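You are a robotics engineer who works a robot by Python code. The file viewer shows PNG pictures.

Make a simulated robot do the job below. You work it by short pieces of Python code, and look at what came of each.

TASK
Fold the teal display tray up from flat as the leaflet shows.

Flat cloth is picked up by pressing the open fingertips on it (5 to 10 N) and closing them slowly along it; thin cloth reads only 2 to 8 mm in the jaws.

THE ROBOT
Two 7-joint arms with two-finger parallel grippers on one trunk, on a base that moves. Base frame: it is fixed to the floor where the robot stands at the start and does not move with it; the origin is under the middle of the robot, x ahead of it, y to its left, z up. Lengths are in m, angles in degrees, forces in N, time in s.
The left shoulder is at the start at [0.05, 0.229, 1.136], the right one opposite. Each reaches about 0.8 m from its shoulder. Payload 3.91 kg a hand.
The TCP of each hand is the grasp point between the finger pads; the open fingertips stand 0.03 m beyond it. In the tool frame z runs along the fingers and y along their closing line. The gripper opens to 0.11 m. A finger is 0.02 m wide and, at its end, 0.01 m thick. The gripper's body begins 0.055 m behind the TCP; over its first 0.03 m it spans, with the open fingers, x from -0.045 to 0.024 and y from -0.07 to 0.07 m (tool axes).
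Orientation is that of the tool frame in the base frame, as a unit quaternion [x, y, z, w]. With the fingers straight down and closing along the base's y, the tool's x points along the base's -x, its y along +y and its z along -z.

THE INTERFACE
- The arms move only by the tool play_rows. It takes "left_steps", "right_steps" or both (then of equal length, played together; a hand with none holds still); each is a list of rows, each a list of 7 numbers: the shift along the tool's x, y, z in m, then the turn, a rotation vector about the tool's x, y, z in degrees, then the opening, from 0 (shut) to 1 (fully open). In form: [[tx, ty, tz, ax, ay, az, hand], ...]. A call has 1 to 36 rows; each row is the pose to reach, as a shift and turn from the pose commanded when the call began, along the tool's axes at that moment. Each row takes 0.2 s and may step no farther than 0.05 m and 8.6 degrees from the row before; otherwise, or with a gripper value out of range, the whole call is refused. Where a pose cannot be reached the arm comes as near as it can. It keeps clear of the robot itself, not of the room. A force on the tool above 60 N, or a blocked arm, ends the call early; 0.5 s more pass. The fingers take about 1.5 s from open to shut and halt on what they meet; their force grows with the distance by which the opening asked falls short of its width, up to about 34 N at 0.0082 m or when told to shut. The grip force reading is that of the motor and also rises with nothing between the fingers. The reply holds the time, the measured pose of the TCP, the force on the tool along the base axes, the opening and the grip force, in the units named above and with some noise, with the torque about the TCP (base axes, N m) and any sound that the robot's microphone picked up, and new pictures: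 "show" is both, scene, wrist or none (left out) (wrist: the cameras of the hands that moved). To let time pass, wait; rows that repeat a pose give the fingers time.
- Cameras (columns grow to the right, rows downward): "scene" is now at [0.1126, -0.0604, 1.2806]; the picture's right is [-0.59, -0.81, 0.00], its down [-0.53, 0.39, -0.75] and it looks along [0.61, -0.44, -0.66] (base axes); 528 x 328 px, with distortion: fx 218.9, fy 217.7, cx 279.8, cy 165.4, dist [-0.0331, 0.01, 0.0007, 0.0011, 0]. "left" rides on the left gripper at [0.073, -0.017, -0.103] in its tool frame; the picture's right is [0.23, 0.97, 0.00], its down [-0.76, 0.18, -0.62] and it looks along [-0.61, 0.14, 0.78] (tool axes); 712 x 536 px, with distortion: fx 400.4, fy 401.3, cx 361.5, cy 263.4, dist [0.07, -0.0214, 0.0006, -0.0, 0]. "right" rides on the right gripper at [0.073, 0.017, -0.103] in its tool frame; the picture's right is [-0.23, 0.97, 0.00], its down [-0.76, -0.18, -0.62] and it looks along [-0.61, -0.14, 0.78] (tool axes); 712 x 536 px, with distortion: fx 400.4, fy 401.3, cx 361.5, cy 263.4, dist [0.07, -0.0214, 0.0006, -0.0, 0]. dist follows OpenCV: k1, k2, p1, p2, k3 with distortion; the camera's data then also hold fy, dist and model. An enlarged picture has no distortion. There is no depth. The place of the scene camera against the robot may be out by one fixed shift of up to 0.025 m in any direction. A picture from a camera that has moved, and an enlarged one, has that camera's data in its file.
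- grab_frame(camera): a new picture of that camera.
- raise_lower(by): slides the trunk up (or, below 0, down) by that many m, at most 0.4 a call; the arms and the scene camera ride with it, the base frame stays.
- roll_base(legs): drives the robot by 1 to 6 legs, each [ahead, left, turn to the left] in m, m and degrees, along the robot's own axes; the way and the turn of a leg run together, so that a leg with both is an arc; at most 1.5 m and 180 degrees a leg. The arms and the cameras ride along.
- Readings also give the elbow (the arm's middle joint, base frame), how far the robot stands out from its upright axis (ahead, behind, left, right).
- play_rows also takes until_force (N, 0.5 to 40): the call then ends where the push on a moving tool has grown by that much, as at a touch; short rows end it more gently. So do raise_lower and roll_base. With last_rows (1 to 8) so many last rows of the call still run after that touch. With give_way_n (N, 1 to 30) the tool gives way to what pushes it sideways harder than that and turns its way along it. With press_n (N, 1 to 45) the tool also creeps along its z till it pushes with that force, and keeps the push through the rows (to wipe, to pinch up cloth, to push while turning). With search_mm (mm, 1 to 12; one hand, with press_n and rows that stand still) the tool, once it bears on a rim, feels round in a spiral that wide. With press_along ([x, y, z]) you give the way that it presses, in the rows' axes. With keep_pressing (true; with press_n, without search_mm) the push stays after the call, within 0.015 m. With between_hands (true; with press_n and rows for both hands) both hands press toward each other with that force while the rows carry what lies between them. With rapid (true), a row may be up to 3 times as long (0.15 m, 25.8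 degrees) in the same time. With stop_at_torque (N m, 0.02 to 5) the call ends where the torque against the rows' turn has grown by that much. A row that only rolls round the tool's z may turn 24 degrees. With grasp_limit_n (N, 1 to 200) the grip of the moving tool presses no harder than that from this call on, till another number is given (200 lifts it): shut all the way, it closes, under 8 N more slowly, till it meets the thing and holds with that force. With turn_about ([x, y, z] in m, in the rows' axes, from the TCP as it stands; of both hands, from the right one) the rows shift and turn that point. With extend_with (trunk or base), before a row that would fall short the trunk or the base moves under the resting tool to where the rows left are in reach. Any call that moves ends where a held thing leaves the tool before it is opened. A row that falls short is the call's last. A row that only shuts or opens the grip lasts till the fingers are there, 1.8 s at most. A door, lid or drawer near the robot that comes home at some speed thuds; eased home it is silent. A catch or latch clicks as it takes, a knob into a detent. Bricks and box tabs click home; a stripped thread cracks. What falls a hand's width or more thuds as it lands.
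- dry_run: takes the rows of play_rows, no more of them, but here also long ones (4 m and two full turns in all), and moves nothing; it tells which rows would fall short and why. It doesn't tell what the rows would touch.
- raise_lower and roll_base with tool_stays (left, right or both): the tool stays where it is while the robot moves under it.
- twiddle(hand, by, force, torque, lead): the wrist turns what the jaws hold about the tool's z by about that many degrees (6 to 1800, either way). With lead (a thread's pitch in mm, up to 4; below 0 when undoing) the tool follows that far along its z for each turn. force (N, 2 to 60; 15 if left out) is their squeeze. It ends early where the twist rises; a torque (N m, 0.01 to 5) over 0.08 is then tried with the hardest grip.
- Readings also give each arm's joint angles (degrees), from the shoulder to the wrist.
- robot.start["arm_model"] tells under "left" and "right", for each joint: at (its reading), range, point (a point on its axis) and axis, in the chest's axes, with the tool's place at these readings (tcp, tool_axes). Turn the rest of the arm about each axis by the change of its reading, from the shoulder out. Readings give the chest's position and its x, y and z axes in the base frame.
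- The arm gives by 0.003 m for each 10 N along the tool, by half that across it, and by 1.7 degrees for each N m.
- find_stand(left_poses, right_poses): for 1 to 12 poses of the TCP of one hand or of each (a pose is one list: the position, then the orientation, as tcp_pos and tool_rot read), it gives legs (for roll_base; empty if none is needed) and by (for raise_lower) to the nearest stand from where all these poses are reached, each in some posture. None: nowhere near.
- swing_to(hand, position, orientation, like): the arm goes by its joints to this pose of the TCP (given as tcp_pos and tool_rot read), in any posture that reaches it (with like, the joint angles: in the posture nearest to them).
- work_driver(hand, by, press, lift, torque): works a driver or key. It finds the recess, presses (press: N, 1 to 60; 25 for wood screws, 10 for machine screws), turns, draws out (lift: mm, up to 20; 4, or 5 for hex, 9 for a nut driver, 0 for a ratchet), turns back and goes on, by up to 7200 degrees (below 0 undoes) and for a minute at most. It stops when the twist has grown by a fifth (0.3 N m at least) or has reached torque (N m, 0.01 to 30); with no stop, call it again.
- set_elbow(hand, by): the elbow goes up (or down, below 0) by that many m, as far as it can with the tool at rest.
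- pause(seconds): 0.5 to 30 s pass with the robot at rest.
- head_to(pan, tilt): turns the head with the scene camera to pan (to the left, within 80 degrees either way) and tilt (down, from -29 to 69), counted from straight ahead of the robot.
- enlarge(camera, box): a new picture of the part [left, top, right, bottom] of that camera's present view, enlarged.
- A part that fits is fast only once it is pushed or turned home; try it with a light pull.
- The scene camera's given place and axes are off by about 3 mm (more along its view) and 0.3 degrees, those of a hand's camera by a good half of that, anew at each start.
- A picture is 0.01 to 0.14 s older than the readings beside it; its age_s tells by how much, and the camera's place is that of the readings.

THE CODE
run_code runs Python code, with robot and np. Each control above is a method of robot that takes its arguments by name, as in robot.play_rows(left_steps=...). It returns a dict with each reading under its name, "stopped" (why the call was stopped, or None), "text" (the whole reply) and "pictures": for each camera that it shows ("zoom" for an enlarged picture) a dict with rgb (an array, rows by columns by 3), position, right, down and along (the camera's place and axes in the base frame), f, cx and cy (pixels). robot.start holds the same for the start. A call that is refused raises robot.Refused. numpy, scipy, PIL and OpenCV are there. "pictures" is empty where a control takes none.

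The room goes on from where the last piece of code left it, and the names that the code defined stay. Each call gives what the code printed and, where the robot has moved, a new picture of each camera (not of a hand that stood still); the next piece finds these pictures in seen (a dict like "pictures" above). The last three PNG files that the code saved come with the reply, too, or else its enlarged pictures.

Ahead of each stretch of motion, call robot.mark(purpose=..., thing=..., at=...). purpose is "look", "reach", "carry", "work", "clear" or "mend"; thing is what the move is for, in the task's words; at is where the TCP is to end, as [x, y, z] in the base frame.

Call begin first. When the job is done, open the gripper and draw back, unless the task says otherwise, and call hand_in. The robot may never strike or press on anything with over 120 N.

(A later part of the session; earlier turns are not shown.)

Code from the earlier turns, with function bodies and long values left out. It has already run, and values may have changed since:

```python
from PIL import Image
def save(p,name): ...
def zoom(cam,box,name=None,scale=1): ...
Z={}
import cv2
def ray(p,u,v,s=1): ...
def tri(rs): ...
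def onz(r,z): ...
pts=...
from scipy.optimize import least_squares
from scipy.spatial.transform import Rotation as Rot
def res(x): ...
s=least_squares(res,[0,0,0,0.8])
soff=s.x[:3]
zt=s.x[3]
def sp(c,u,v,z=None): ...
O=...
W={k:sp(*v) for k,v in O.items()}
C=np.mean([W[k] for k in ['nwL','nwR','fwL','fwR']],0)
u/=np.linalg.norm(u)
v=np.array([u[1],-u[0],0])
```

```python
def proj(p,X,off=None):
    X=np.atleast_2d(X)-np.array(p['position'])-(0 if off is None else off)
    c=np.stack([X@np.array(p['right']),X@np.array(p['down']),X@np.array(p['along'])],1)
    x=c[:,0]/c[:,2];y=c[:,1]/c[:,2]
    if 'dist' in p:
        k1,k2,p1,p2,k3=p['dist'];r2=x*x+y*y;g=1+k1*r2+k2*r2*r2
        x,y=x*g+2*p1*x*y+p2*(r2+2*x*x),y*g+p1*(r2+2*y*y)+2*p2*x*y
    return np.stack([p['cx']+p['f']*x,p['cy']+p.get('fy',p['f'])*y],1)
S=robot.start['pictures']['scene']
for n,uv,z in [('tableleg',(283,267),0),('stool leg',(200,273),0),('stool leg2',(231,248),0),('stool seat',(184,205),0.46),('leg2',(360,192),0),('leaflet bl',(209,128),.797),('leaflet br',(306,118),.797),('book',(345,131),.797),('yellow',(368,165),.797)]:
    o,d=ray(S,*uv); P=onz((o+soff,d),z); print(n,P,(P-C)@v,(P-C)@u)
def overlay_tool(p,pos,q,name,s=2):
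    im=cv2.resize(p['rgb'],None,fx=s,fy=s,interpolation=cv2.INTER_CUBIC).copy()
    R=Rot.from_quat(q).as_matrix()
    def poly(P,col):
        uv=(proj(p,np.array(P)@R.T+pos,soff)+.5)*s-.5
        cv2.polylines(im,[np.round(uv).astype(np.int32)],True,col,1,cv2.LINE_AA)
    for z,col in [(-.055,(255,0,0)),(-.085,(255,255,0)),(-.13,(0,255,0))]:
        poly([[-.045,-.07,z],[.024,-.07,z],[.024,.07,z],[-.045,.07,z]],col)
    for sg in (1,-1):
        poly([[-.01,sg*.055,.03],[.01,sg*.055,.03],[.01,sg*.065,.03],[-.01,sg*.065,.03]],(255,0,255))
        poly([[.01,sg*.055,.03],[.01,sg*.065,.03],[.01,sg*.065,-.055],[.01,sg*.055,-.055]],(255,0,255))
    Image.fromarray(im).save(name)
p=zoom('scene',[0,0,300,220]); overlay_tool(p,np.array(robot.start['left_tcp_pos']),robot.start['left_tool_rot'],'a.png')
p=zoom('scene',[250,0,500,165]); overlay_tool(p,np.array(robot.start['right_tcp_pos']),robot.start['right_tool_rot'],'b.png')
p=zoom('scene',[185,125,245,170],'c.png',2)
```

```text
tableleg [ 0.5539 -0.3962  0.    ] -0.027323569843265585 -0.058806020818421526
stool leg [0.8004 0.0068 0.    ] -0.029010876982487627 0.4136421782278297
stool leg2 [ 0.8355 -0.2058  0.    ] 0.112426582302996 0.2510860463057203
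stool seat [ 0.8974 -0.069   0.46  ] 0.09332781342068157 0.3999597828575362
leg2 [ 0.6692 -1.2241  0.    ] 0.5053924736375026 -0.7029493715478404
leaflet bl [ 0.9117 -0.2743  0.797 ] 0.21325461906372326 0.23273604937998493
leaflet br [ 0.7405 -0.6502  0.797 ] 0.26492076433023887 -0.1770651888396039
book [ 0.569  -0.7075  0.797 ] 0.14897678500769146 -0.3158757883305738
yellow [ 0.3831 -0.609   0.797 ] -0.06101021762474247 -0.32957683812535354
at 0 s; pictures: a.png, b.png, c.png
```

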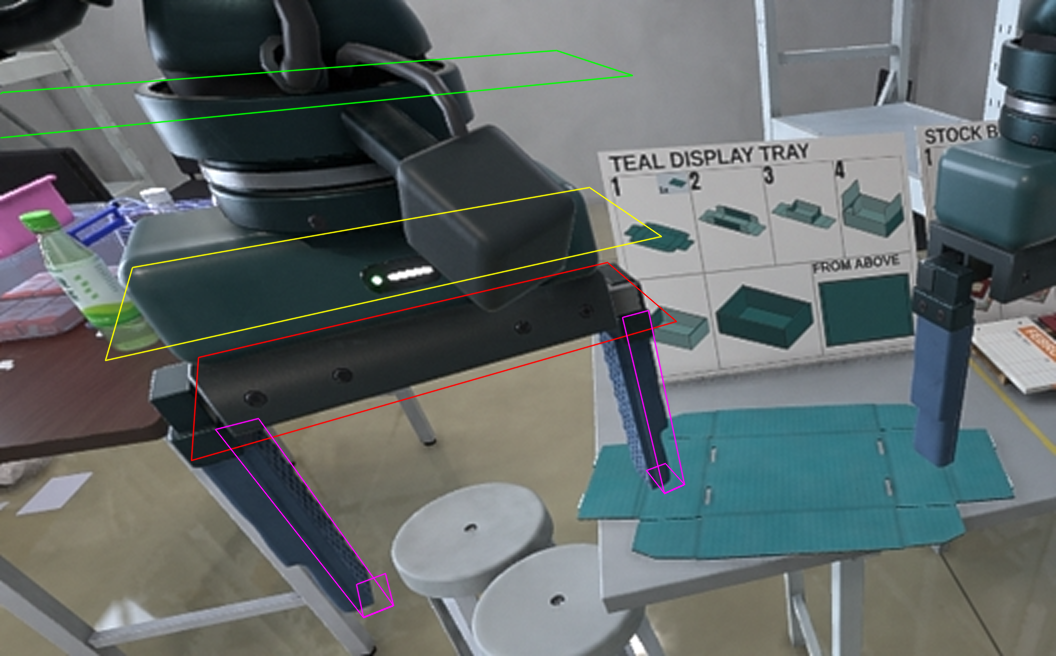

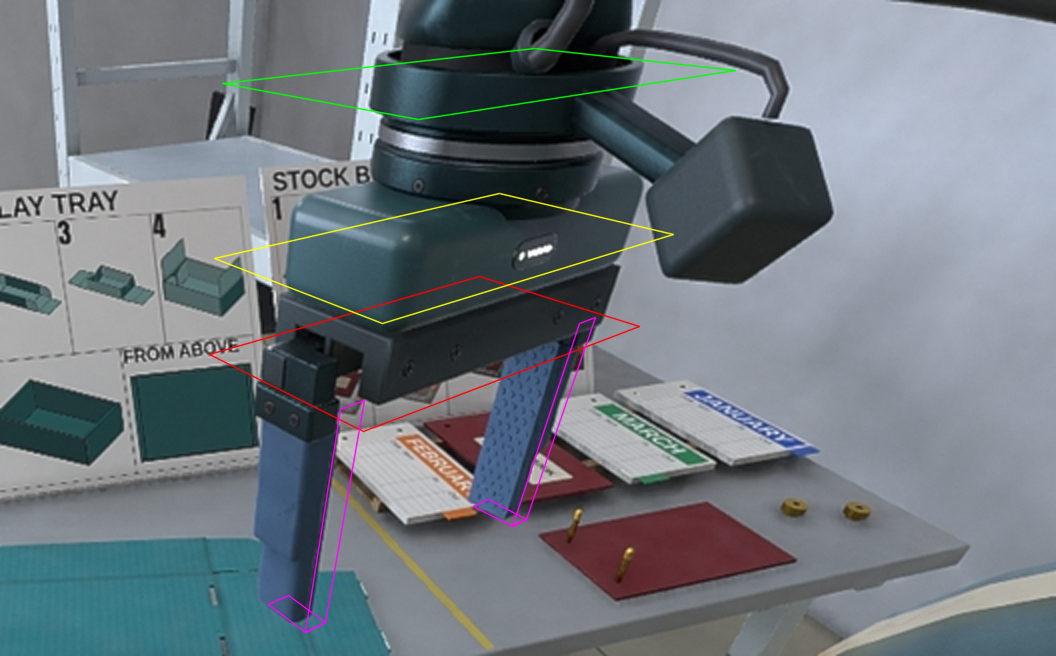

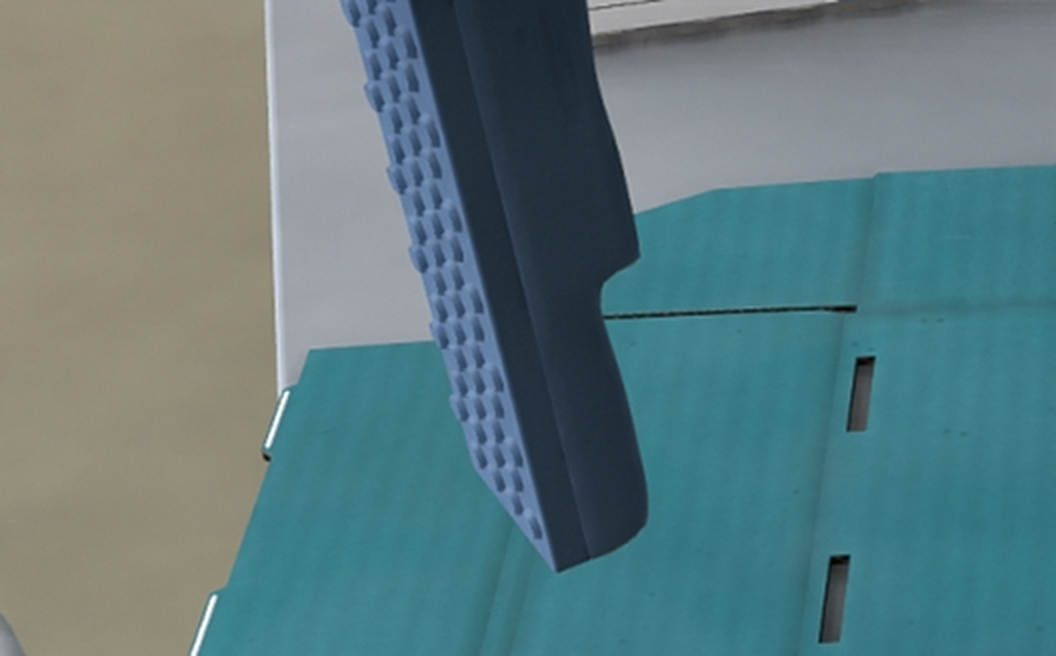

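```python
AM=robot.start['arm_model']
def fk(h,q,full=False):
    m=AM[h];R=np.eye(3);t=np.zeros(3);J=[]
    for i in range(7):
        a=np.array(m['axis'][i]);a/=np.linalg.norm(a);p=np.array(m['point'][i])
        J.append(R@p+t)
        Ri=Rot.from_rotvec(a*np.radians(q[i]-m['at'][i])).as_matrix()
        t=R@(p-Ri@p)+t;R=R@Ri
    out=(R@np.array(m['tcp'])+t,R@np.array(m['tool_axes']).T)
    return out+(J,) if full else out
def ik(h,P,Rm,q0):
    m=AM[h];lo,hi=np.array(m['range']).T
    def f(q):
        p,R=fk(h,q)
        return np.r_[(p-P)*100,Rot.from_matrix(R.T@Rm).as_rotvec()*20,(q-q0)*0.001]
    s=least_squares(f,np.clip(q0,lo+1,hi-1),bounds=(lo,hi))
    return s.x,np.linalg.norm(s.fun[:3])/100,np.degrees(np.linalg.norm(s.fun[3:6])/20)
R0=np.diag([-1.,1,-1])
def ori(yaw=0,tx=0,ty=0):
    # yaw about vertical; tx>0: the hand's body leans to the right (-Y); ty>0: body leans ahead (+X)
    return Rot.from_euler('y',ty,degrees=True).as_matrix()@Rot.from_euler('x',tx,degrees=True).as_matrix()@Rot.from_euler('z',yaw,degrees=True).as_matrix()@R0
D=0.44
def test(h,tip,o,cz=1.136):
    Rm=ori(*o);P=np.array(tip)+[D,0,.797-cz]-Rm[:,2]*.03
    q,e,a=ik(h,P,Rm,np.array(AM[h]['at']));print(h,tip,o,q.round(0),round(e,4),round(a,1),fk(h,q,True)[2][3].round(2))
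for a in [([.15,-.03,0],(0,0,0)),([-.15,-.07,0],(0,0,-30)),([-.06,-.07,.04],(0,0,0)),([0,-.26,0],(90,0,0)),([0,-.26,0],(0,0,0)),([0,-.05,0],(90,30,0)),([0,-.05,0],(-90,30,0)),([0,-.1,.13],(90,30,0))]: test('right',*a)
for a in [([0,.05,0],(-90,-30,0)),([0,.05,0],(90,-30,0)),([0,.05,0],(0,0,0)),([0,.26,0],(-90,-30,0)),([0,.26,0],(0,-30,0)),([0.09,.16,0.02],(-90,0,0)),([-0.09,.16,0.02],(-90,0,0)),([0,.1,.13],(-90,-30,0))]: test('left',*a)
```

```text
right [0.15, -0.03, 0] (0, 0, 0) [ -66.  147.   46.  101.  -76.   35. -123.] 0.147 23.3 [ 0.3  -0.39  0.1 ]
right [-0.15, -0.07, 0] (0, 0, -30) [ -66.  147.   38.  144. -139.   49.  -56.] 0.072 16.4 [ 0.3  -0.39  0.09]
right [-0.06, -0.07, 0.04] (0, 0, 0) [-66. 147.  51. 122. -86.  49. -99.] 0.0441 9.1 [ 0.3  -0.38  0.1 ]
right [0, -0.26, 0] (90, 0, 0) [ -59.  147.   17.  118. -118.   27. -172.] 0.0241 16.3 [ 0.29 -0.39  0.12]
right [0, -0.26, 0] (0, 0, 0) [ -66.  141.   32.  104.  -77.   46. -130.] 0.0 0.0 [ 0.28 -0.42  0.09]
right [0, -0.05, 0] (90, 30, 0) [ -66.  147.   33.  118. -110.    9. -172.] 0.051 12.2 [ 0.3  -0.39  0.09]
right [0, -0.05, 0] (-90, 30, 0) [-66. 147.  35. 112. -50.  16. -52.] 0.054 4.8 [ 0.3  -0.39  0.09]
right [0, -0.1, 0.13] (90, 30, 0) [ -48.  147.   29.  125. -101.   10. -172.] 0.0276 17.8 [ 0.26 -0.39  0.16]
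left [0, 0.05, 0] (-90, -30, 0) [ 109.   21. -147.  109. -104.    7. -172.] 0.014 9.4 [0.33 0.33 0.08]
left [0, 0.05, 0] (90, -30, 0) [ 63.  39. -82. 100. -95.  59. -35.] 0.0 0.0 [ 0.28  0.41 -0.11]
left [0, 0.05, 0] (0, 0, 0) [  80.   22.  -98.   94. -101.   79. -106.] 0.0 0.0 [ 0.34  0.33 -0.06]
left [0, 0.26, 0] (-90, -30, 0) [ 104.   58. -147.  114. -136.   14. -172.] 0.0459 24.7 [0.22 0.49 0.03]
left [0, 0.26, 0] (0, -30, 0) [  63.   65.  -82.   95.  -74.   61. -160.] 0.0 0.0 [ 0.18  0.5  -0.06]
left [0.09, 0.16, 0.02] (-90, 0, 0) [ 113.   18. -147.  102. -103.   36. -172.] 0.0328 22.0 [0.33 0.31 0.1 ]
left [-0.09, 0.16, 0.02] (-90, 0, 0) [ 120.   24. -147.  128.  -99.   41. -172.] 0.0093 5.2 [0.31 0.35 0.13]
left [0, 0.1, 0.13] (-90, -30, 0) [ 130.   33. -147.  125.  -99.   15. -172.] 0.0301 17.7 [0.26 0.39 0.16]
at 0 s; pictures: none, as the robot has not moved
```

```python
def rv(a,t):
    K=np.array([[0,-a[2],a[1]],[a[2],0,-a[0]],[-a[1],a[0],0]]);return np.eye(3)+np.sin(t)*K+(1-np.cos(t))*K@K
AX={h:[np.array(a)/np.linalg.norm(a) for a in AM[h]['axis']] for h in AM}; PT={h:np.array(AM[h]['point']) for h in AM}
def fk(h,q,full=False):
    m=AM[h];R=np.eye(3);t=np.zeros(3);J=[];A=[]
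    for i in range(7):
        p=PT[h][i];J.append(R@p+t);A.append(R@AX[h][i])
        Ri=rv(AX[h][i],np.radians(q[i]-m['at'][i]))
        t=R@(p-Ri@p)+t;R=R@Ri
    out=(R@np.array(m['tcp'])+t,R@np.array(m['tool_axes']).T)
    return out+(np.array(J),np.array(A)) if full else out
def ik(h,P,Rm,q0,n=60):
    lo,hi=np.array(AM[h]['range']).T;q=np.array(q0,float);mid=(lo+hi)/2;hr=(hi-lo)/2
    for it in range(n):
        p,R,J,A=fk(h,q,True)
        e=np.r_[P-p,.2*Rot.from_matrix(Rm@R.T).as_rotvec()]
        Jm=np.r_[np.cross(A,p-J).T,.2*A.T]
        Ji=Jm.T@np.linalg.inv(Jm@Jm.T+1e-4*np.eye(6))
        g=-((q-mid)/hr)**5*0.3*(it<n-8)
        dq=Ji@e+(np.eye(7)-Ji@Jm)@g
        dq*=min(1,.3/np.abs(dq).max()) if np.abs(dq).max()>0 else 1
        q=np.clip(q+np.degrees(dq),lo,hi)
    return q,np.linalg.norm(e[:3]),np.degrees(np.linalg.norm(e[3:])/.2)
rng=np.random.default_rng(0)
def test(h,tip,o,cz=1.136):
    Rm=ori(*o);P=np.array(tip)+[D,0,.797-cz]-Rm[:,2]*.03
    lo,hi=np.array(AM[h]['range']).T;best=None
    for k in range(12):
        q,e,a=ik(h,P,Rm,AM[h]['at'] if k==0 else rng.uniform(lo,hi))
        sc=min((q-lo).min(),(hi-q).min())-e*5000-a*5
        if k==0: first=(q.round(0),round(e,3))
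        if best is None or sc>best[0]: best=(sc,q,e,a)
    sc,q,e,a=best
    print(h,tip,o,q.round(0),round(e,4),round(a,1),fk(h,q,True)[2][3].round(2),'| from start',*first)
for a in [([.15,-.03,0],(0,0,0)),([-.15,-.07,0],(0,0,-30)),([-.06,-.07,.04],(0,0,0)),([0,-.26,0],(90,0,0)),([0,-.26,0],(-90,0,0)),([0,-.26,0],(0,0,0)),([0,-.05,0],(90,30,0)),([0,-.05,0],(-90,30,0)),([0,-.1,.13],(0,30,0))]: test('right',*a)
for a in [([0,.05,0],(-90,-30,0)),([0,.05,0],(90,-30,0)),([0,.05,0],(0,0,0)),([0,.26,0],(0,-30,0)),([0.09,.16,0.02],(0,0,0)),([-0.09,.16,0.02],(0,0,0)),([0,.1,.13],(0,-30,0))]: test('left',*a)
```

```text
right [0.15, -0.03, 0] (0, 0, 0) [  79.   -0.  -94.   39.  -94.   79. -139.] 0.0 0.0 [ 0.35 -0.21 -0.06] | from start [ -66.  147.   52.   71.  -65.   56. -127.] 0.268
right [-0.15, -0.07, 0] (0, 0, -30) [  88.   12. -128.  139. -143.   89.  -42.] 0.0 0.0 [ 0.36 -0.28 -0.02] | from start [ -66.  147.   47.  144. -144.   88.  -29.] 0.195
right [-0.06, -0.07, 0.04] (0, 0, 0) [ 82.  29. -97. 112.  80. -83.  84.] 0.0 0.0 [ 0.33 -0.36 -0.04] | from start [-66. 147.  55. 114. -85.  58. -95.] 0.082
right [0, -0.26, 0] (90, 0, 0) [ 73.  55. -90. 104.  77. -79. -40.] 0.0 0.0 [ 0.24 -0.47 -0.06] | from start [ -66.  134.   43.  104.  -82.   53. -172.] 0.052
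right [0, -0.26, 0] (-90, 0, 0) [  76.   55.  -94.  104. -102.   77.  -40.] 0.0 0.0 [ 0.24 -0.47 -0.05] | from start [-65. 142.  31. 104. -76.  45. -41.] 0.0
right [0, -0.26, 0] (0, 0, 0) [  78.   55.  -96.  104. -101.   76. -130.] 0.0 0.0 [ 0.24 -0.47 -0.04] | from start [ -66.  142.   32.  104.  -77.   46. -130.] 0.0
right [0, -0.05, 0] (90, 30, 0) [ 52.  37. -68. 100.  78. -68. -37.] 0.0 0.0 [ 0.26 -0.4  -0.15] | from start [ -66.  137.   64.  109.  -71.   33. -172.] 0.205
right [0, -0.05, 0] (-90, 30, 0) [ 57.  38. -74. 100. -99.  64. -36.] 0.0 0.0 [ 0.27 -0.41 -0.13] | from start [-66. 147.  39. 102. -45.  21. -55.] 0.092
right [0, -0.1, 0.13] (0, 30, 0) [ 73.  48. -71. 108.  97. -73.  56.] 0.0 0.0 [ 0.26 -0.45 -0.06] | from start [ -60.  139.   48.  108.  -48.   42. -141.] 0.0
left [0, 0.05, 0] (-90, -30, 0) [ 60.  39. -79. 100.  83. -61. -35.] 0.0 0.0 [ 0.27  0.41 -0.12] | from start [  71.   40.  -92.  100.  -91.   53. -172.] 0.0
left [0, 0.05, 0] (90, -30, 0) [ 66.  39. -85. 100. -94.  57. -35.] 0.0 0.0 [ 0.28  0.41 -0.1 ] | from start [ 63.  39. -83. 100. -95.  59. -35.] 0.0
left [0, 0.05, 0] (0, 0, 0) [  82.   22. -101.   94.  -99.   76. -106.] 0.0 0.0 [ 0.34  0.32 -0.05] | from start [  82.   22. -101.   94.  -99.   76. -106.] 0.0
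left [0, 0.26, 0] (0, -30, 0) [ 36.  59. -45.  95.  92. -76.  22.] 0.0 0.0 [ 0.16  0.49 -0.13] | from start [  48.   63.  -61.   95.  -81.   69. -158.] 0.0
left [0.09, 0.16, 0.02] (0, 0, 0) [  84.   31.  -99.   79.  -93.   77. -130.] 0.0 0.0 [ 0.33  0.37 -0.03] | from start [  83.   31.  -98.   79.  -94.   78. -130.] 0.0
left [-0.09, 0.16, 0.02] (0, 0, 0) [ 76.  48. -95. 124.  74. -83.  77.] 0.0 0.0 [ 0.27  0.45 -0.06] | from start [  80.   47.  -99.  124. -105.   80. -102.] 0.0
left [0, 0.1, 0.13] (0, -30, 0) [ 69.  48. -67. 108.  95. -76.  56.] 0.0 0.0 [ 0.26  0.45 -0.07] | from start [  77.   49.  -77.  108.  -81.   71. -125.] 0.0
at 0 s; pictures: none, as the robot has not moved
```

```python
th=np.arctan2(v[1],v[0]); goal=C[:2]-D*v[:2]; cur=np.array(robot.start['robot x, y, heading'][:2])
d=goal-cur; c,s_=np.cos(-th/2),np.sin(-th/2); al=np.array([[c,-s_],[s_,c]])@d/np.sinc(th/2/np.pi)
print(goal,al,np.degrees(th))
Rz=Rot.from_euler('z',th).as_matrix()
robot.mark(purpose='reach',thing='teal display tray',at=list(np.r_[goal,0]+Rz@np.array(robot.start['left_tcp_pos'])))
r=robot.roll_base(legs=[[float(al[0]),float(al[1]),float(np.degrees(th))]]); print(r['text'])
r=robot.head_to(pan=0,tilt=56); last=r; print(r['text'])
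```

```text
[ 0.2335 -0.1295] [ 0.2635 -0.0647] -31.662746337011054
time_s: 2.2
left_tcp_pos: [0.4923, -0.3702, 1.1091]
left_tool_rot: [0.273, 0.962, 0.001, 0.0]
left_contact_force: [0.5, 0.2, -1.0]
left_wrist_torque: [0.03, 0.04, 0.01]
left_opening: 0.11
left_grasp_force: 0.1
left_joint angles: [104.8, 2.9, -75.1, 93.2, -73.9, 104.3, -85.7]
left_elbow: [0.648, -0.123, 1.2187]
right_tcp_pos: [0.314, -0.5412, 1.1062]
right_tool_rot: [0.274, 0.962, 0.0, -0.001]
right_contact_force: [-0.4, -0.4, 0.0]
right_wrist_torque: [0.05, 0.01, -0.02]
right_opening: 0.1098
right_grasp_force: 0.0
right_joint angles: [-3.8, 110.2, 31.8, 130.2, -56.7, 96.4, -131.4]
right_elbow: [0.0245, -0.6107, 1.2514]
trunk travel left (down, up): [-0.356, 0.147]
robot x, y, heading: [0.2335, -0.1359, -31.6]
stands out: [0.411, 0.295, 0.295, 0.588]
chest position: [0.2329, -0.1332, 1.136]
chest axes: [[0.8506, -0.5258, -0.0003], [0.5258, 0.8506, 0.0002], [0.0002, -0.0003, 1.0]]
head pan, tilt: [-35.9, 41.3]
time_s: 3.7
left_tcp_pos: [0.4926, -0.3703, 1.1093]
left_tool_rot: [0.273, 0.962, 0.001, 0.0]
left_contact_force: [0.3, 0.2, -0.1]
left_wrist_torque: [-0.01, 0.02, 0.02]
left_opening: 0.11
left_grasp_force: 0.1
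left_joint angles: [104.8, 2.9, -75.1, 93.2, -73.9, 104.3, -85.7]
left_elbow: [0.648, -0.123, 1.2187]
right_tcp_pos: [0.3141, -0.5413, 1.1064]
right_tool_rot: [0.274, 0.962, 0.0, -0.001]
right_contact_force: [-0.5, 0.4, -1.2]
right_wrist_torque: [0.02, 0.04, 0.01]
right_opening: 0.1098
right_grasp_force: 0.1
right_joint angles: [-3.8, 110.2, 31.8, 130.2, -56.7, 96.4, -131.4]
right_elbow: [0.026, -0.6139, 1.2527]
trunk travel left (down, up): [-0.356, 0.147]
robot x, y, heading: [0.2339, -0.1362, -31.6]
stands out: [0.411, 0.295, 0.295, 0.588]
chest position: [0.2332, -0.1332, 1.136]
chest axes: [[0.8504, -0.5261, 0.0], [0.5261, 0.8504, 0.0], [0.0, 0.0, 1.0]]
head pan, tilt: [0.1, 55.9]
at 4 s; pictures: scene, right, left
```

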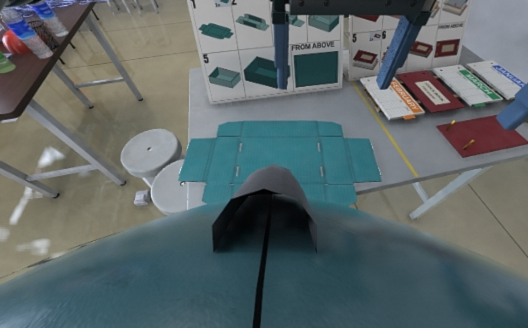

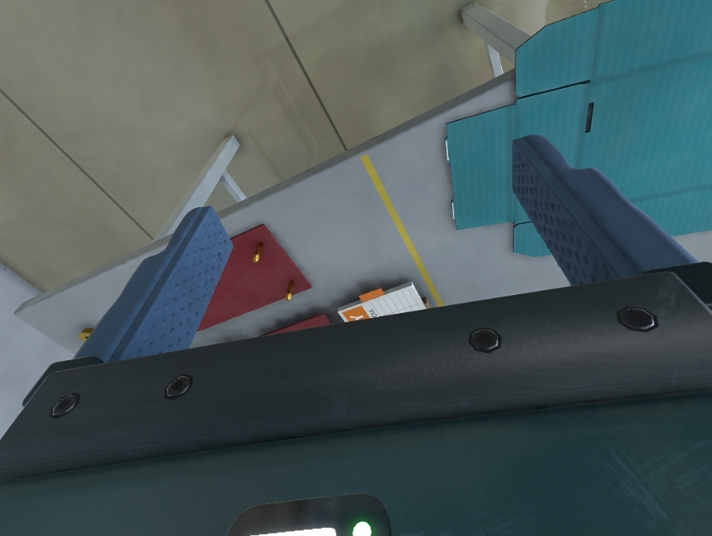

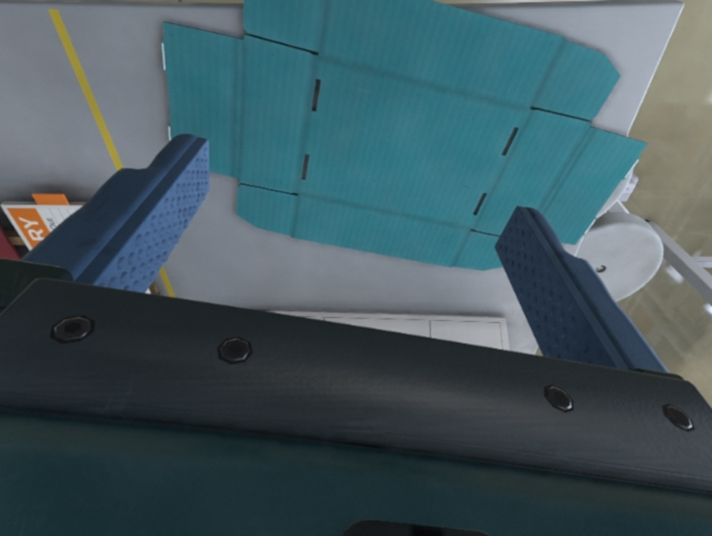

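```python
RT=np.array([v,u,[0,0,1.]]).T   # work frame -> base
OT=np.array([C[0],C[1],0.797])
def w2b(P): return np.asarray(P,float)@RT.T+OT
def b2w(P): return (np.asarray(P,float)-OT)@RT
def ortho(p,name,xr=(-.16,.16),yr=(-.27,.27),z=.003,ppm=2500,off=None,grid=.02):
    xs=np.arange(xr[1],xr[0],-1/ppm);ys=np.arange(yr[1],yr[0],-1/ppm)
    X,Y=np.meshgrid(xs,ys,indexing='ij')
    uv=proj(p,w2b(np.stack([X.ravel(),Y.ravel(),np.full(X.size,z)],1)),off).reshape(X.shape+(2,)).astype(np.float32)
    im=cv2.remap(p['rgb'],uv[...,0],uv[...,1],cv2.INTER_CUBIC)
    g=im.copy()
    for x in np.arange(np.ceil(xr[0]/grid)*grid,xr[1],grid):
        i=int(round((xr[1]-x)*ppm));cv2.line(g,(0,i),(im.shape[1],i),(255,255,0),1);cv2.putText(im,'%d'%round(x*1000),(0,i),0,.4,(255,0,0));cv2.putText(g,'%d'%round(x*1000),(0,i),0,.4,(255,0,0))
    for y in np.arange(np.ceil(yr[0]/grid)*grid,yr[1],grid):
        i=int(round((yr[1]-y)*ppm));cv2.line(g,(i,0),(i,im.shape[0]),(255,255,0),1);cv2.putText(im,'%d'%round(y*1000),(i,10),0,.4,(255,0,0));cv2.putText(g,'%d'%round(y*1000),(i,10),0,.4,(255,0,0))
    im=cv2.addWeighted(im,.75,g,.25,0)
    Image.fromarray(im).save(name)
Z['l3']=zoom('left',[150,0,420,260],'a.png',2)
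Z['l4']=zoom('left',[400,20,660,280],'b.png',2)
Z['r3']=zoom('right',[430,0,712,265],'c.png',2)
print({k:v for k,v in seen['scene'].items() if k!='rgb'})
```

```text
{'position': array([ 0.3301, -0.1934,  1.2563]), 'right': array([-0.5248, -0.8512,  0.    ]), 'down': array([-0.7051,  0.4348, -0.5601]), 'along': array([ 0.4768, -0.294 , -0.8284]), 'f': 218.9, 'cx': 279.8, 'cy': 165.4, 'fy': 217.7, 'dist': array([-0.0331,  0.01  ,  0.0007,  0.0011,  0.    ]), 'model': 'radial', 'age_s': 0.021}
at 4 s; pictures: a.png, b.png, c.png
```

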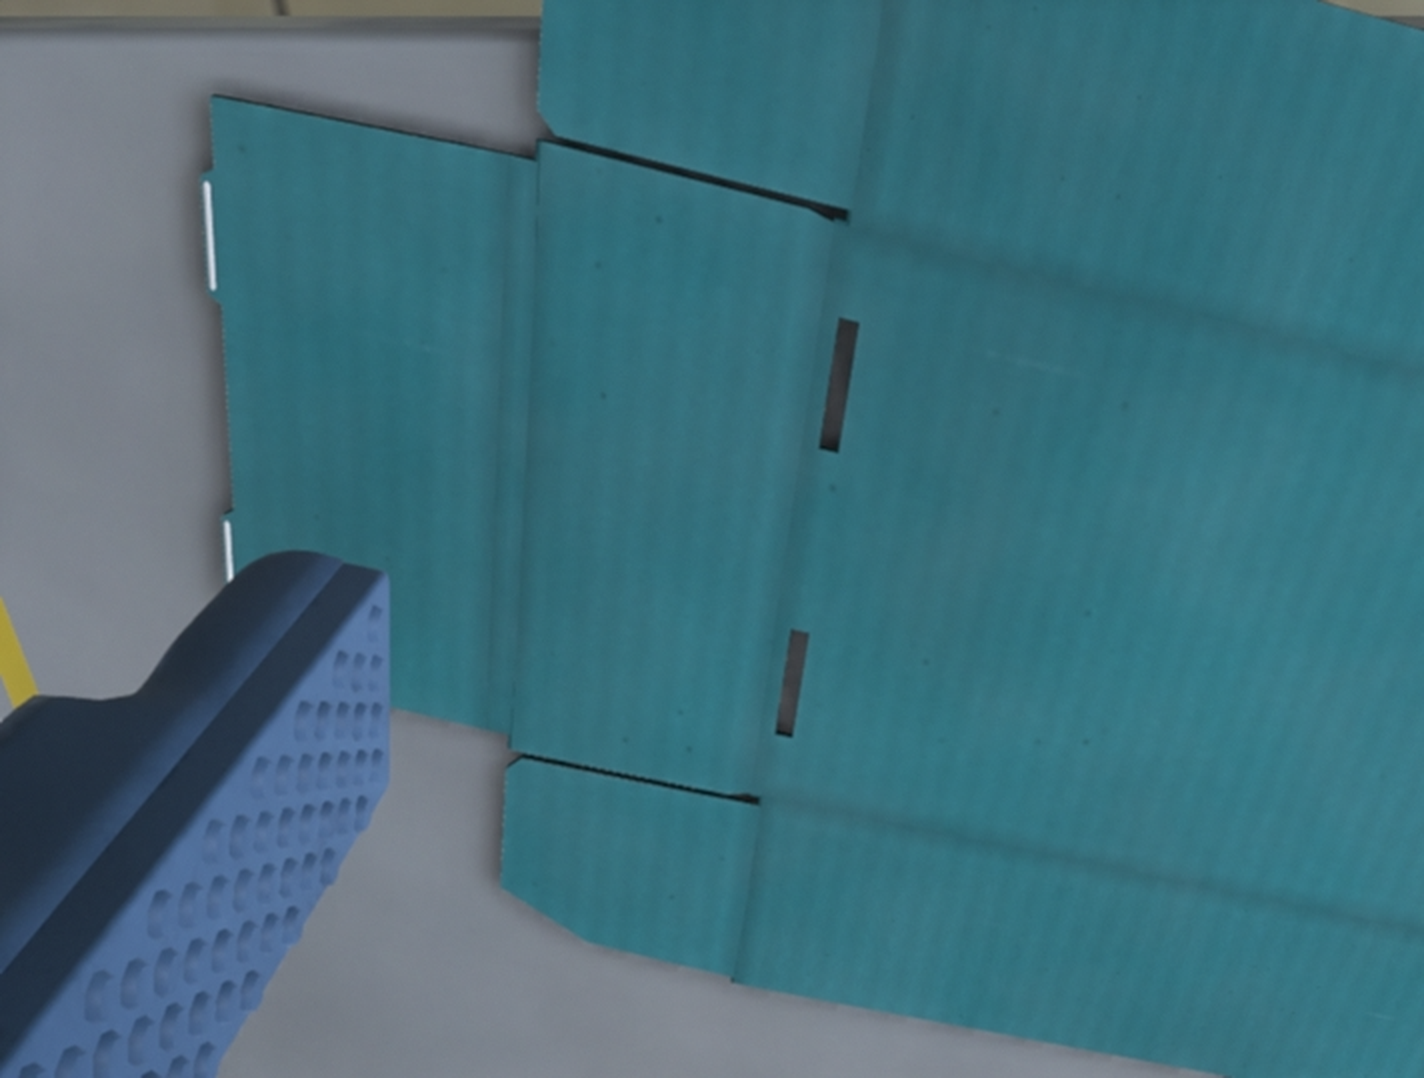

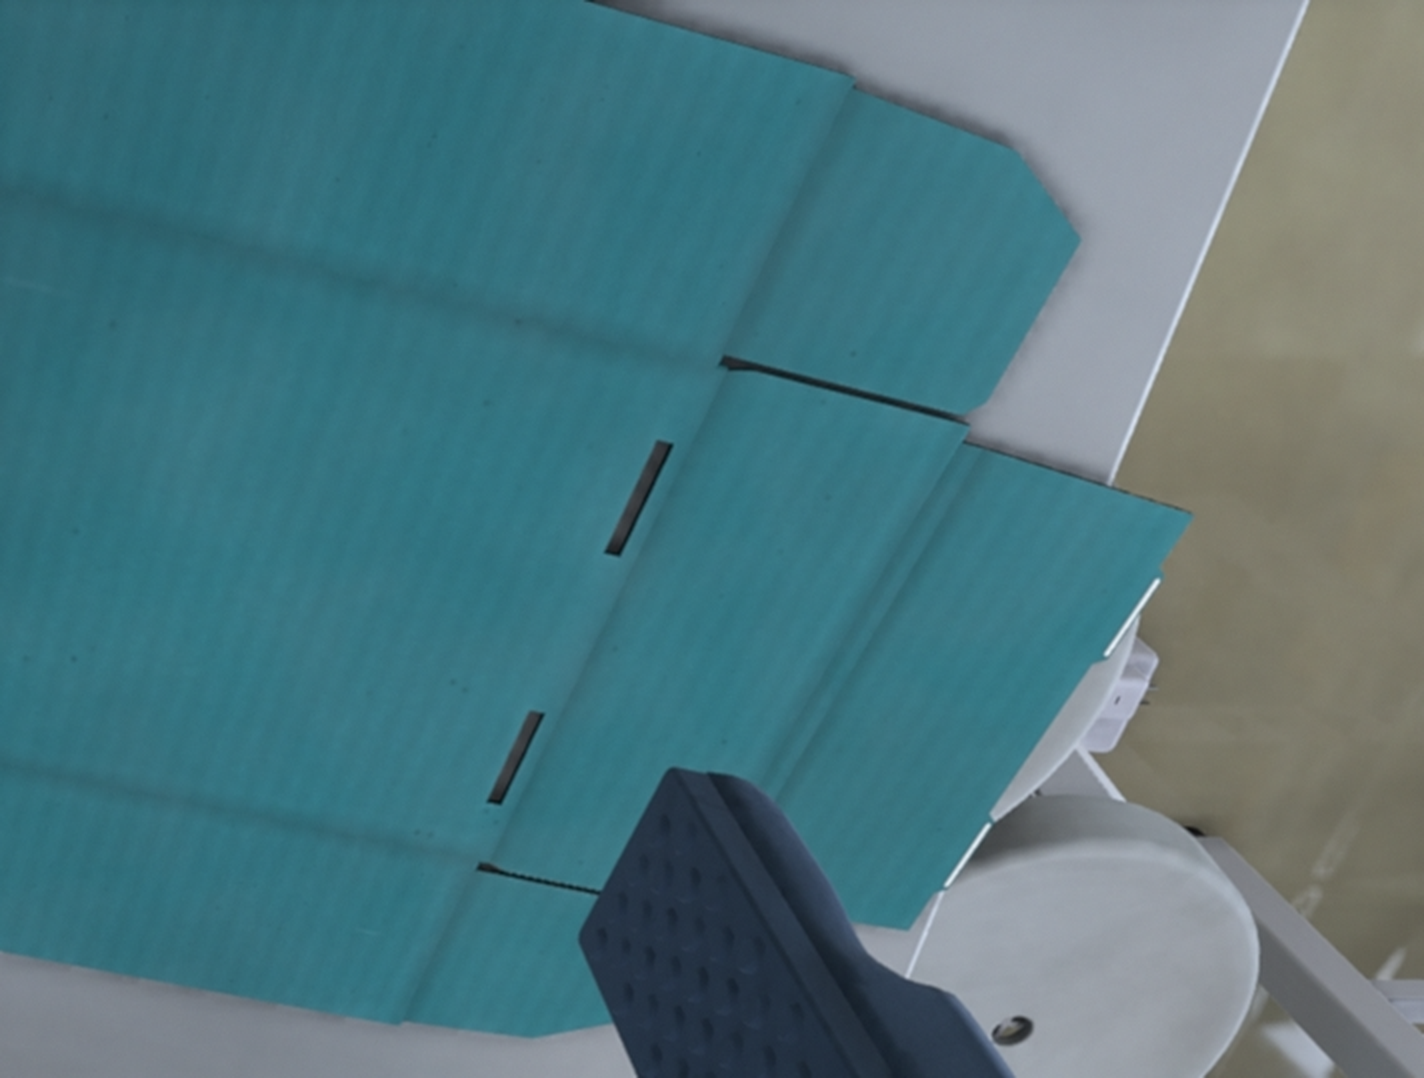

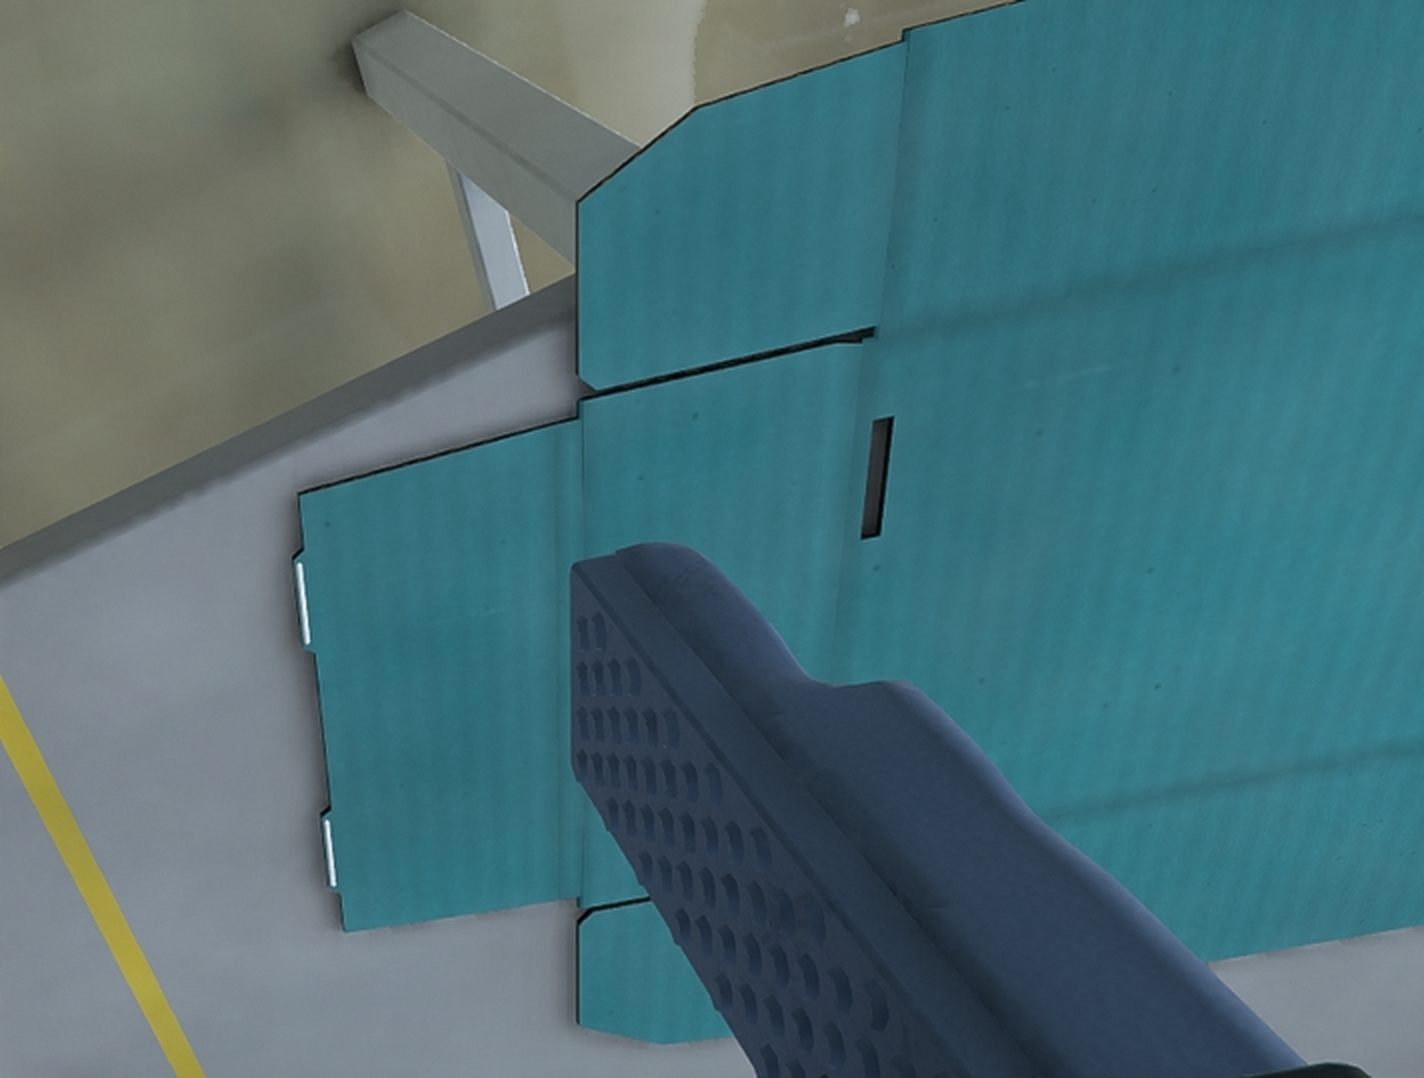

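```python
pts2={'inRn':{'l3':(212,97),'r3':(301,494)},'outRn':{'l3':(538,141),'r3':(582,403),'r1':(527,350)},
'slotRn':{'l3':(840,318),'r3':(873,421),'r1':(853,523)},'slotRn2':{'l3':(837,452),'r3':(880,537),'r1':(839,637)},
'earRf':{'l3':(502,886),'r3':(580,1024),'r1':(387,999)},'fwR':{'l3':(733,982)},'fwL':{'l4':(401,1024)},'nwR':{'r3':(907,32),'r1':(960,180),'l2':(35,104)},
'nwL':{'l4':(856,77),'r2':(661,412),'l1':(457,256)},'inLn':{'l4':(1192,515),'l1':(866,901)},'inLf':{'l4':(908,930)},'inRf':{'r3':(344,932)},
'outLn':{'l4':(970,426),'l1':(593,688)},'ncL':{'l4':(720,364)},'fcL':{'l4':(481,863)},'ncR':{'l3':(847,223),'r3':(873,338)},'fcR':{'l3':(759,797)},
'crR':{'l3':(833,222),'r3':(861,343)},'top2R':{'l3':(508,156),'r3':(553,425)},'outRf':{'l3':(512,750),'r3':(580,908)},'tabR':{'l3':(203,180),'r3':(294,560)}}
for k,vv in pts2.items():
    rs={c:ray(Z[c],*uv,2) for c,uv in vv.items()}
    print(k,b2w(tri(list(rs.values()))[0]) if len(rs)>1 else '',{c:b2w(onz(r_,.8))[:2] for c,r_ in rs.items()})
ortho(seen['left'],'a.png',xr=(-.16,.3),yr=(-.34,.3),ppm=2000)
```

```text
inRn [-0.0676 -0.2401  0.0045] {'l3': array([-0.0677, -0.2405]), 'r3': array([-0.0665, -0.2401])}
outRn [-0.0742 -0.1727  0.0048] {'l3': array([-0.0748, -0.1731]), 'r3': array([-0.0729, -0.1729]), 'r1': array([-0.0725, -0.172 ])}
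slotRn [-0.0534 -0.1046  0.0041] {'l3': array([-0.0542, -0.1045]), 'r3': array([-0.0525, -0.1051]), 'r1': array([-0.0516, -0.1038])}
slotRn2 [-0.0238 -0.1003  0.0045] {'l3': array([-0.0244, -0.1004]), 'r3': array([-0.0223, -0.1005]), 'r1': array([-0.0218, -0.0992])}
earRf [ 0.1159 -0.173   0.004 ] {'l3': array([ 0.116 , -0.1736]), 'r3': array([ 0.1165, -0.1737]), 'r1': array([ 0.1182, -0.1718])}
fwR  {'l3': array([ 0.1342, -0.1062])}
fwL  {'l4': array([0.1342, 0.1063])}
nwR [-0.1342 -0.1055  0.0026] {'r3': array([-0.1346, -0.1065]), 'r1': array([-0.1337, -0.1046]), 'l2': array([-0.1349, -0.1057])}
nwL [-0.1359  0.106   0.0055] {'l4': array([-0.1365,  0.1068]), 'r2': array([-0.1335,  0.1071]), 'l1': array([-0.1342,  0.1071])}
inLn [-0.0669  0.2397  0.0055] {'l4': array([-0.0666,  0.241 ]), 'l1': array([-0.0641,  0.2414])}
inLf  {'l4': array([0.0658, 0.2412])}
inRf  {'r3': array([ 0.0658, -0.2411])}
outLn [-0.0744  0.1728  0.0051] {'l4': array([-0.0742,  0.1736]), 'l1': array([-0.0722,  0.1737])}
ncL  {'l4': array([-0.074 ,  0.1071])}
fcL  {'l4': array([0.0721, 0.1072])}
ncR [-0.0728 -0.1064  0.0019] {'l3': array([-0.074 , -0.1061]), 'r3': array([-0.0723, -0.1071])}
fcR  {'l3': array([ 0.0716, -0.1067])}
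crR [-0.0726 -0.1094  0.0027] {'l3': array([-0.0735, -0.1091]), 'r3': array([-0.0718, -0.1097])}
top2R [-0.0698 -0.1795  0.0029] {'l3': array([-0.0705, -0.1792]), 'r3': array([-0.0692, -0.1796])}
outRf [ 0.0739 -0.1731  0.0014] {'l3': array([ 0.0724, -0.1726]), 'r3': array([ 0.0732, -0.1736])}
tabR [-0.0507 -0.2435  0.0033] {'l3': array([-0.0509, -0.2434]), 'r3': array([-0.0502, -0.2435])}
at 4 s; pictures: a.png
```

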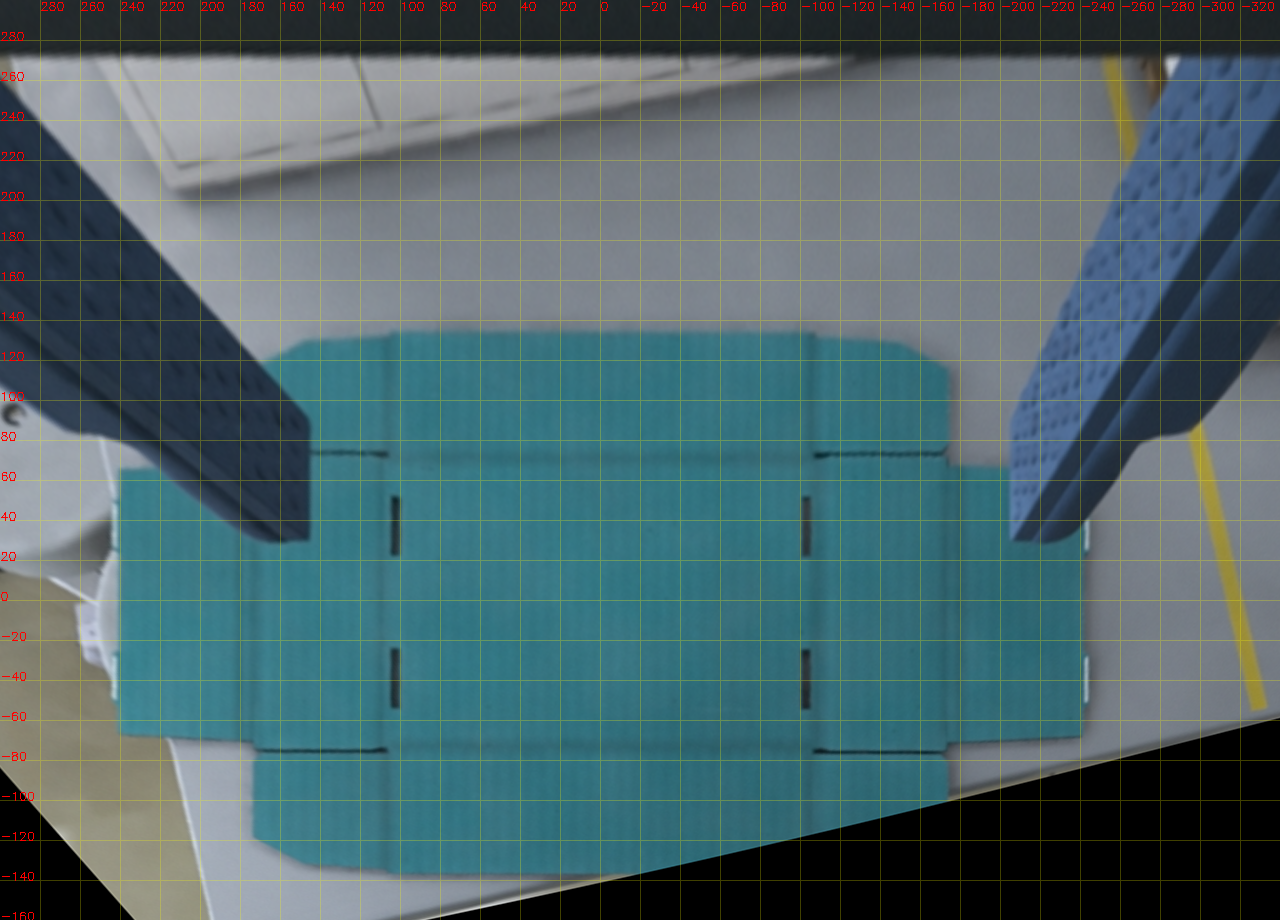

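```python
from scipy.spatial.transform import Slerp
from scipy.interpolate import PchipInterpolator
CMD={}; OPEN={'left':1.,'right':1.}
def meas(h,r=None):
    r=r or last
    return b2w(r[h+'_tcp_pos']),RT.T@Rot.from_quat(r[h+'_tool_rot']).as_matrix()
def force(h,r=None): return np.array((r or last)[h+'_contact_force'])@RT
def sync(h,comp=False):
    p,R=meas(h)
    if comp:
        f=R.T@force(h); p=p-R@(f*np.array([.00015,.00015,.0003]))
    CMD[h]=(p,R)
def tipof(h): p,R=meas(h); return p+R[:,2]*.03
def pose(pt,o,op,loc=(0,0,.03)):
    # pt: where the tool point loc is to be; op: opening in m
    R=ori(*o) if len(np.shape(o))==1 else o
    return (np.array(pt,float)-R@np.array(loc,float),R,op/.11)
def spline(h,ws,step=.03,astep=7,n=None,ostep=.14):
    P=[CMD[h]+(OPEN[h],)]+list(ws)
    seg=[max(np.linalg.norm(b[0]-a[0])/step,np.degrees(Rot.from_matrix(a[1].T@b[1]).magnitude())/astep,abs(b[2]-a[2])/ostep,.05) for a,b in zip(P,P[1:])]
    t=np.r_[0,np.cumsum(seg)]; n=n or int(np.ceil(t[-1]*1.25))+1
    x=np.arange(1,n+1)/n; x=x-.2*np.sin(2*np.pi*x)/(2*np.pi); tt=np.clip(x*t[-1],0,t[-1])
    pp=PchipInterpolator(t,[a[0] for a in P])(tt); rr=Slerp(t,Rot.from_matrix([a[1] for a in P]))(tt).as_matrix(); oo=np.interp(tt,t,[a[2] for a in P])
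    return list(zip(pp,rr,oo))
def rows(h,ps):
    p0,R_=CMD[h]
    return [[float(x) for x in np.r_[R_.T@(p-p0),Rot.from_matrix(R_.T@R).as_rotvec(degrees=True),np.clip(o,0,1)]] for p,R,o in ps]
def report(r=None):
    r=r or last
    print('t',r['time_s'],'stopped:',r['stopped'])
    for h in ('left','right'):
        p,R=meas(h,r);print(' ',h,'tip',p+R[:,2]*.03,'z',R[:,2].round(3),'F',force(h,r).round(1),'T',(np.array(r[h+'_wrist_torque'])@RT).round(2),'open',r[h+'_opening'],r[h+'_grasp_force'],'q',r[h+'_joint angles'])
    known=('time_s','left_tcp','left_tool','left_contact','left_wrist','left_open','left_grasp','left_joint','left_elbow','right_tcp','right_tool','right_contact','right_wrist','right_open','right_grasp','right_joint','right_elbow','trunk tr','robot x','stands','chest a','head')
    for l in r['text'].split('\n'):
        if not l.startswith(known): print('  >',l)
def play(dry=False,**kw):
    global last
    hs={h:kw.pop(h) for h in ('left','right') if h in kw}
    a={h+'_steps':rows(h,ps) for h,ps in hs.items()}
    if dry: print(robot.dry_run(**a)['text']);return
    last=robot.play_rows(**a,**kw)
    for h,ps in hs.items():
        OPEN[h]=ps[-1][2]
        if last['stopped'] or 'press_n' in kw or 'give_way_n' in kw: sync(h,True)
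        else: CMD[h]=ps[-1][:2]
    report();return last
sync('left');sync('right');report()
Lp=spline('left',[pose([-.02,.03,.10],(0,-17,0),.02),pose([0,.05,.018],(0,-20,0),0)],step=.035)
print(len(Lp));play(left=Lp,dry=True)
CH=b2w(last['chest position']);print(CH)
tg=pose([-.15,-.17,.13],(0,0,-15),.11)
q,e,a=ik('right',tg[0]-CH,tg[1],[80,40,-97,120,-100,80,-100]);print(q,e,a)
q0=np.array(last['right_joint angles'])
for s_ in np.linspace(0,1,9):
    p,R,J,A=fk('right',q0+(q-q0)*s_,True);print(p+CH,R[:,2],J[3]+CH)
```

```text
t 3.7 stopped: None
  left tip [-0.0931 -0.0689  0.2823] z [-0.001  0.002 -1.   ] F [ 0.2  0.3 -0.1] T [-0.02  0.01  0.02] open 0.11 0.1 q [104.8, 2.9, -75.1, 93.2, -73.9, 104.3, -85.7]
  right tip [-0.1553 -0.3082  0.2794] z [-0.002 -0.001 -1.   ] F [-0.6  0.1 -1.2] T [-0.    0.04  0.01] open 0.1098 0.1 q [-3.8, 110.2, 31.8, 130.2, -56.7, 96.4, -131.4]
  > chest position: [0.2332, -0.1332, 1.136]
13
every row is in reach
[-0.4383 -0.0033  0.339 ]
[ 100.6926   53.9528  -99.4857  144.     -102.6062   86.0453  -82.0823] 0.040252846812933875 7.221373745034265
[-0.1545 -0.3081  0.309 ] [-0.0002  0.0004 -1.    ] [-0.3635 -0.5196  0.4545]
[-0.1527 -0.3266  0.2827] [ 0.0347  0.0596 -0.9976] [-0.3814 -0.5329  0.4168]
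[-0.1478 -0.3262  0.2536] [ 0.0602  0.123  -0.9906] [-0.3822 -0.5405  0.3769]
[-0.1394 -0.3082  0.2267] [ 0.0776  0.1766 -0.9812] [-0.3664 -0.5421  0.3411]
[-0.1301 -0.2775  0.2056] [ 0.0904  0.2072 -0.9741] [-0.337  -0.5378  0.3157]
[-0.1232 -0.2413  0.1905] [ 0.1062  0.2049 -0.973 ] [-0.2988 -0.5278  0.3049]
[-0.1202 -0.2078  0.1795] [ 0.1357  0.1643 -0.977 ] [-0.2578 -0.5128  0.3111]
[-0.1198 -0.1847  0.1701] [ 0.1885  0.0856 -0.9783] [-0.2206 -0.4937  0.3344]
[-0.1184 -0.1779  0.1618] [ 0.2687 -0.0268 -0.9628] [-0.1927 -0.4713  0.3725]
at 4 s; pictures: scene
```

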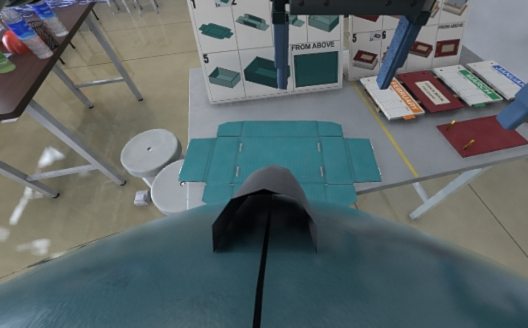

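```python
def mark(purpose,thing,ps): robot.mark(purpose=purpose,thing=thing,at=[float(x) for x in w2b(ps[-1][0])])
def line(h,d,n):
    p,R=CMD[h];return [(p+np.array(d)*i/n,R,OPEN[h]) for i in range(1,n+1)]
mark('reach','base of the teal display tray',[pose([0,.05,.005],(0,-20,0),0)])
play(left=Lp)
play(left=line('left',[0,0,-.02],7),until_force=8)
tg=pose([-.16,-.15,.08],(0,0,-5),.11)
q,e,a=ik('right',tg[0]-b2w(last['chest position']),tg[1],[80,40,-97,120,-100,80,-100]);print(q,e,a)
```

```text
t 6.7 stopped: None
  left tip [0.0004 0.0494 0.0183] z [ 0.001 -0.342 -0.94 ] F [0.2 0.4 0.2] T [-0.03 -0.02  0.05] open 0.0 25.0 q [72.9, 35.7, -89.0, 101.1, -96.7, 65.8, -116.1]
  right tip [-0.1553 -0.3082  0.2794] z [-0.002 -0.001 -1.   ] F [-0.6 -1.1 -0.2] T [-0.06 -0.    0.03] open 0.1098 0.0 q [-3.8, 110.2, 31.8, 130.2, -56.7, 96.4, -131.4]
  > left joints allow a turn about the tool's z of: [50.0, -290.0]
  > chest position: [0.2332, -0.1332, 1.1359]
t 8.4 stopped: stopped in row 6 (left hand): the force on the tool changed by as much as was asked; the commanded pose now lies on the row's line, as far along as the tool got
  left tip [0.0014 0.0494 0.0087] z [ 0.002 -0.341 -0.94 ] F [-0.1  0.9  2.5] T [ 0.03 -0.03  0.  ] open 0.0 24.4 q [72.0, 35.5, -89.4, 100.5, -97.5, 64.9, -116.4]
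  right tip [-0.1555 -0.3082  0.2794] z [-0.002 -0.001 -1.   ] F [-0.5 -0.2 -0.1] T [ 0.03 -0.02  0.01] open 0.1098 0.1 q [-3.8, 110.2, 31.8, 130.2, -56.7, 96.4, -131.4]
  > left joints allow a turn about the tool's z of: [50.0, -290.0]
  > chest position: [0.233, -0.1331, 1.1358]
  > stopped in row 6 (left hand): the force on the tool changed by as much as was asked; the commanded pose now lies on the row's line, as far along as the tool got
[  90.9953   47.53   -101.6955  143.6835 -103.4789   83.6019  -82.8109] 2.435541875787129e-16 2.997274909976243e-14
at 8 s; pictures: scene, left
```

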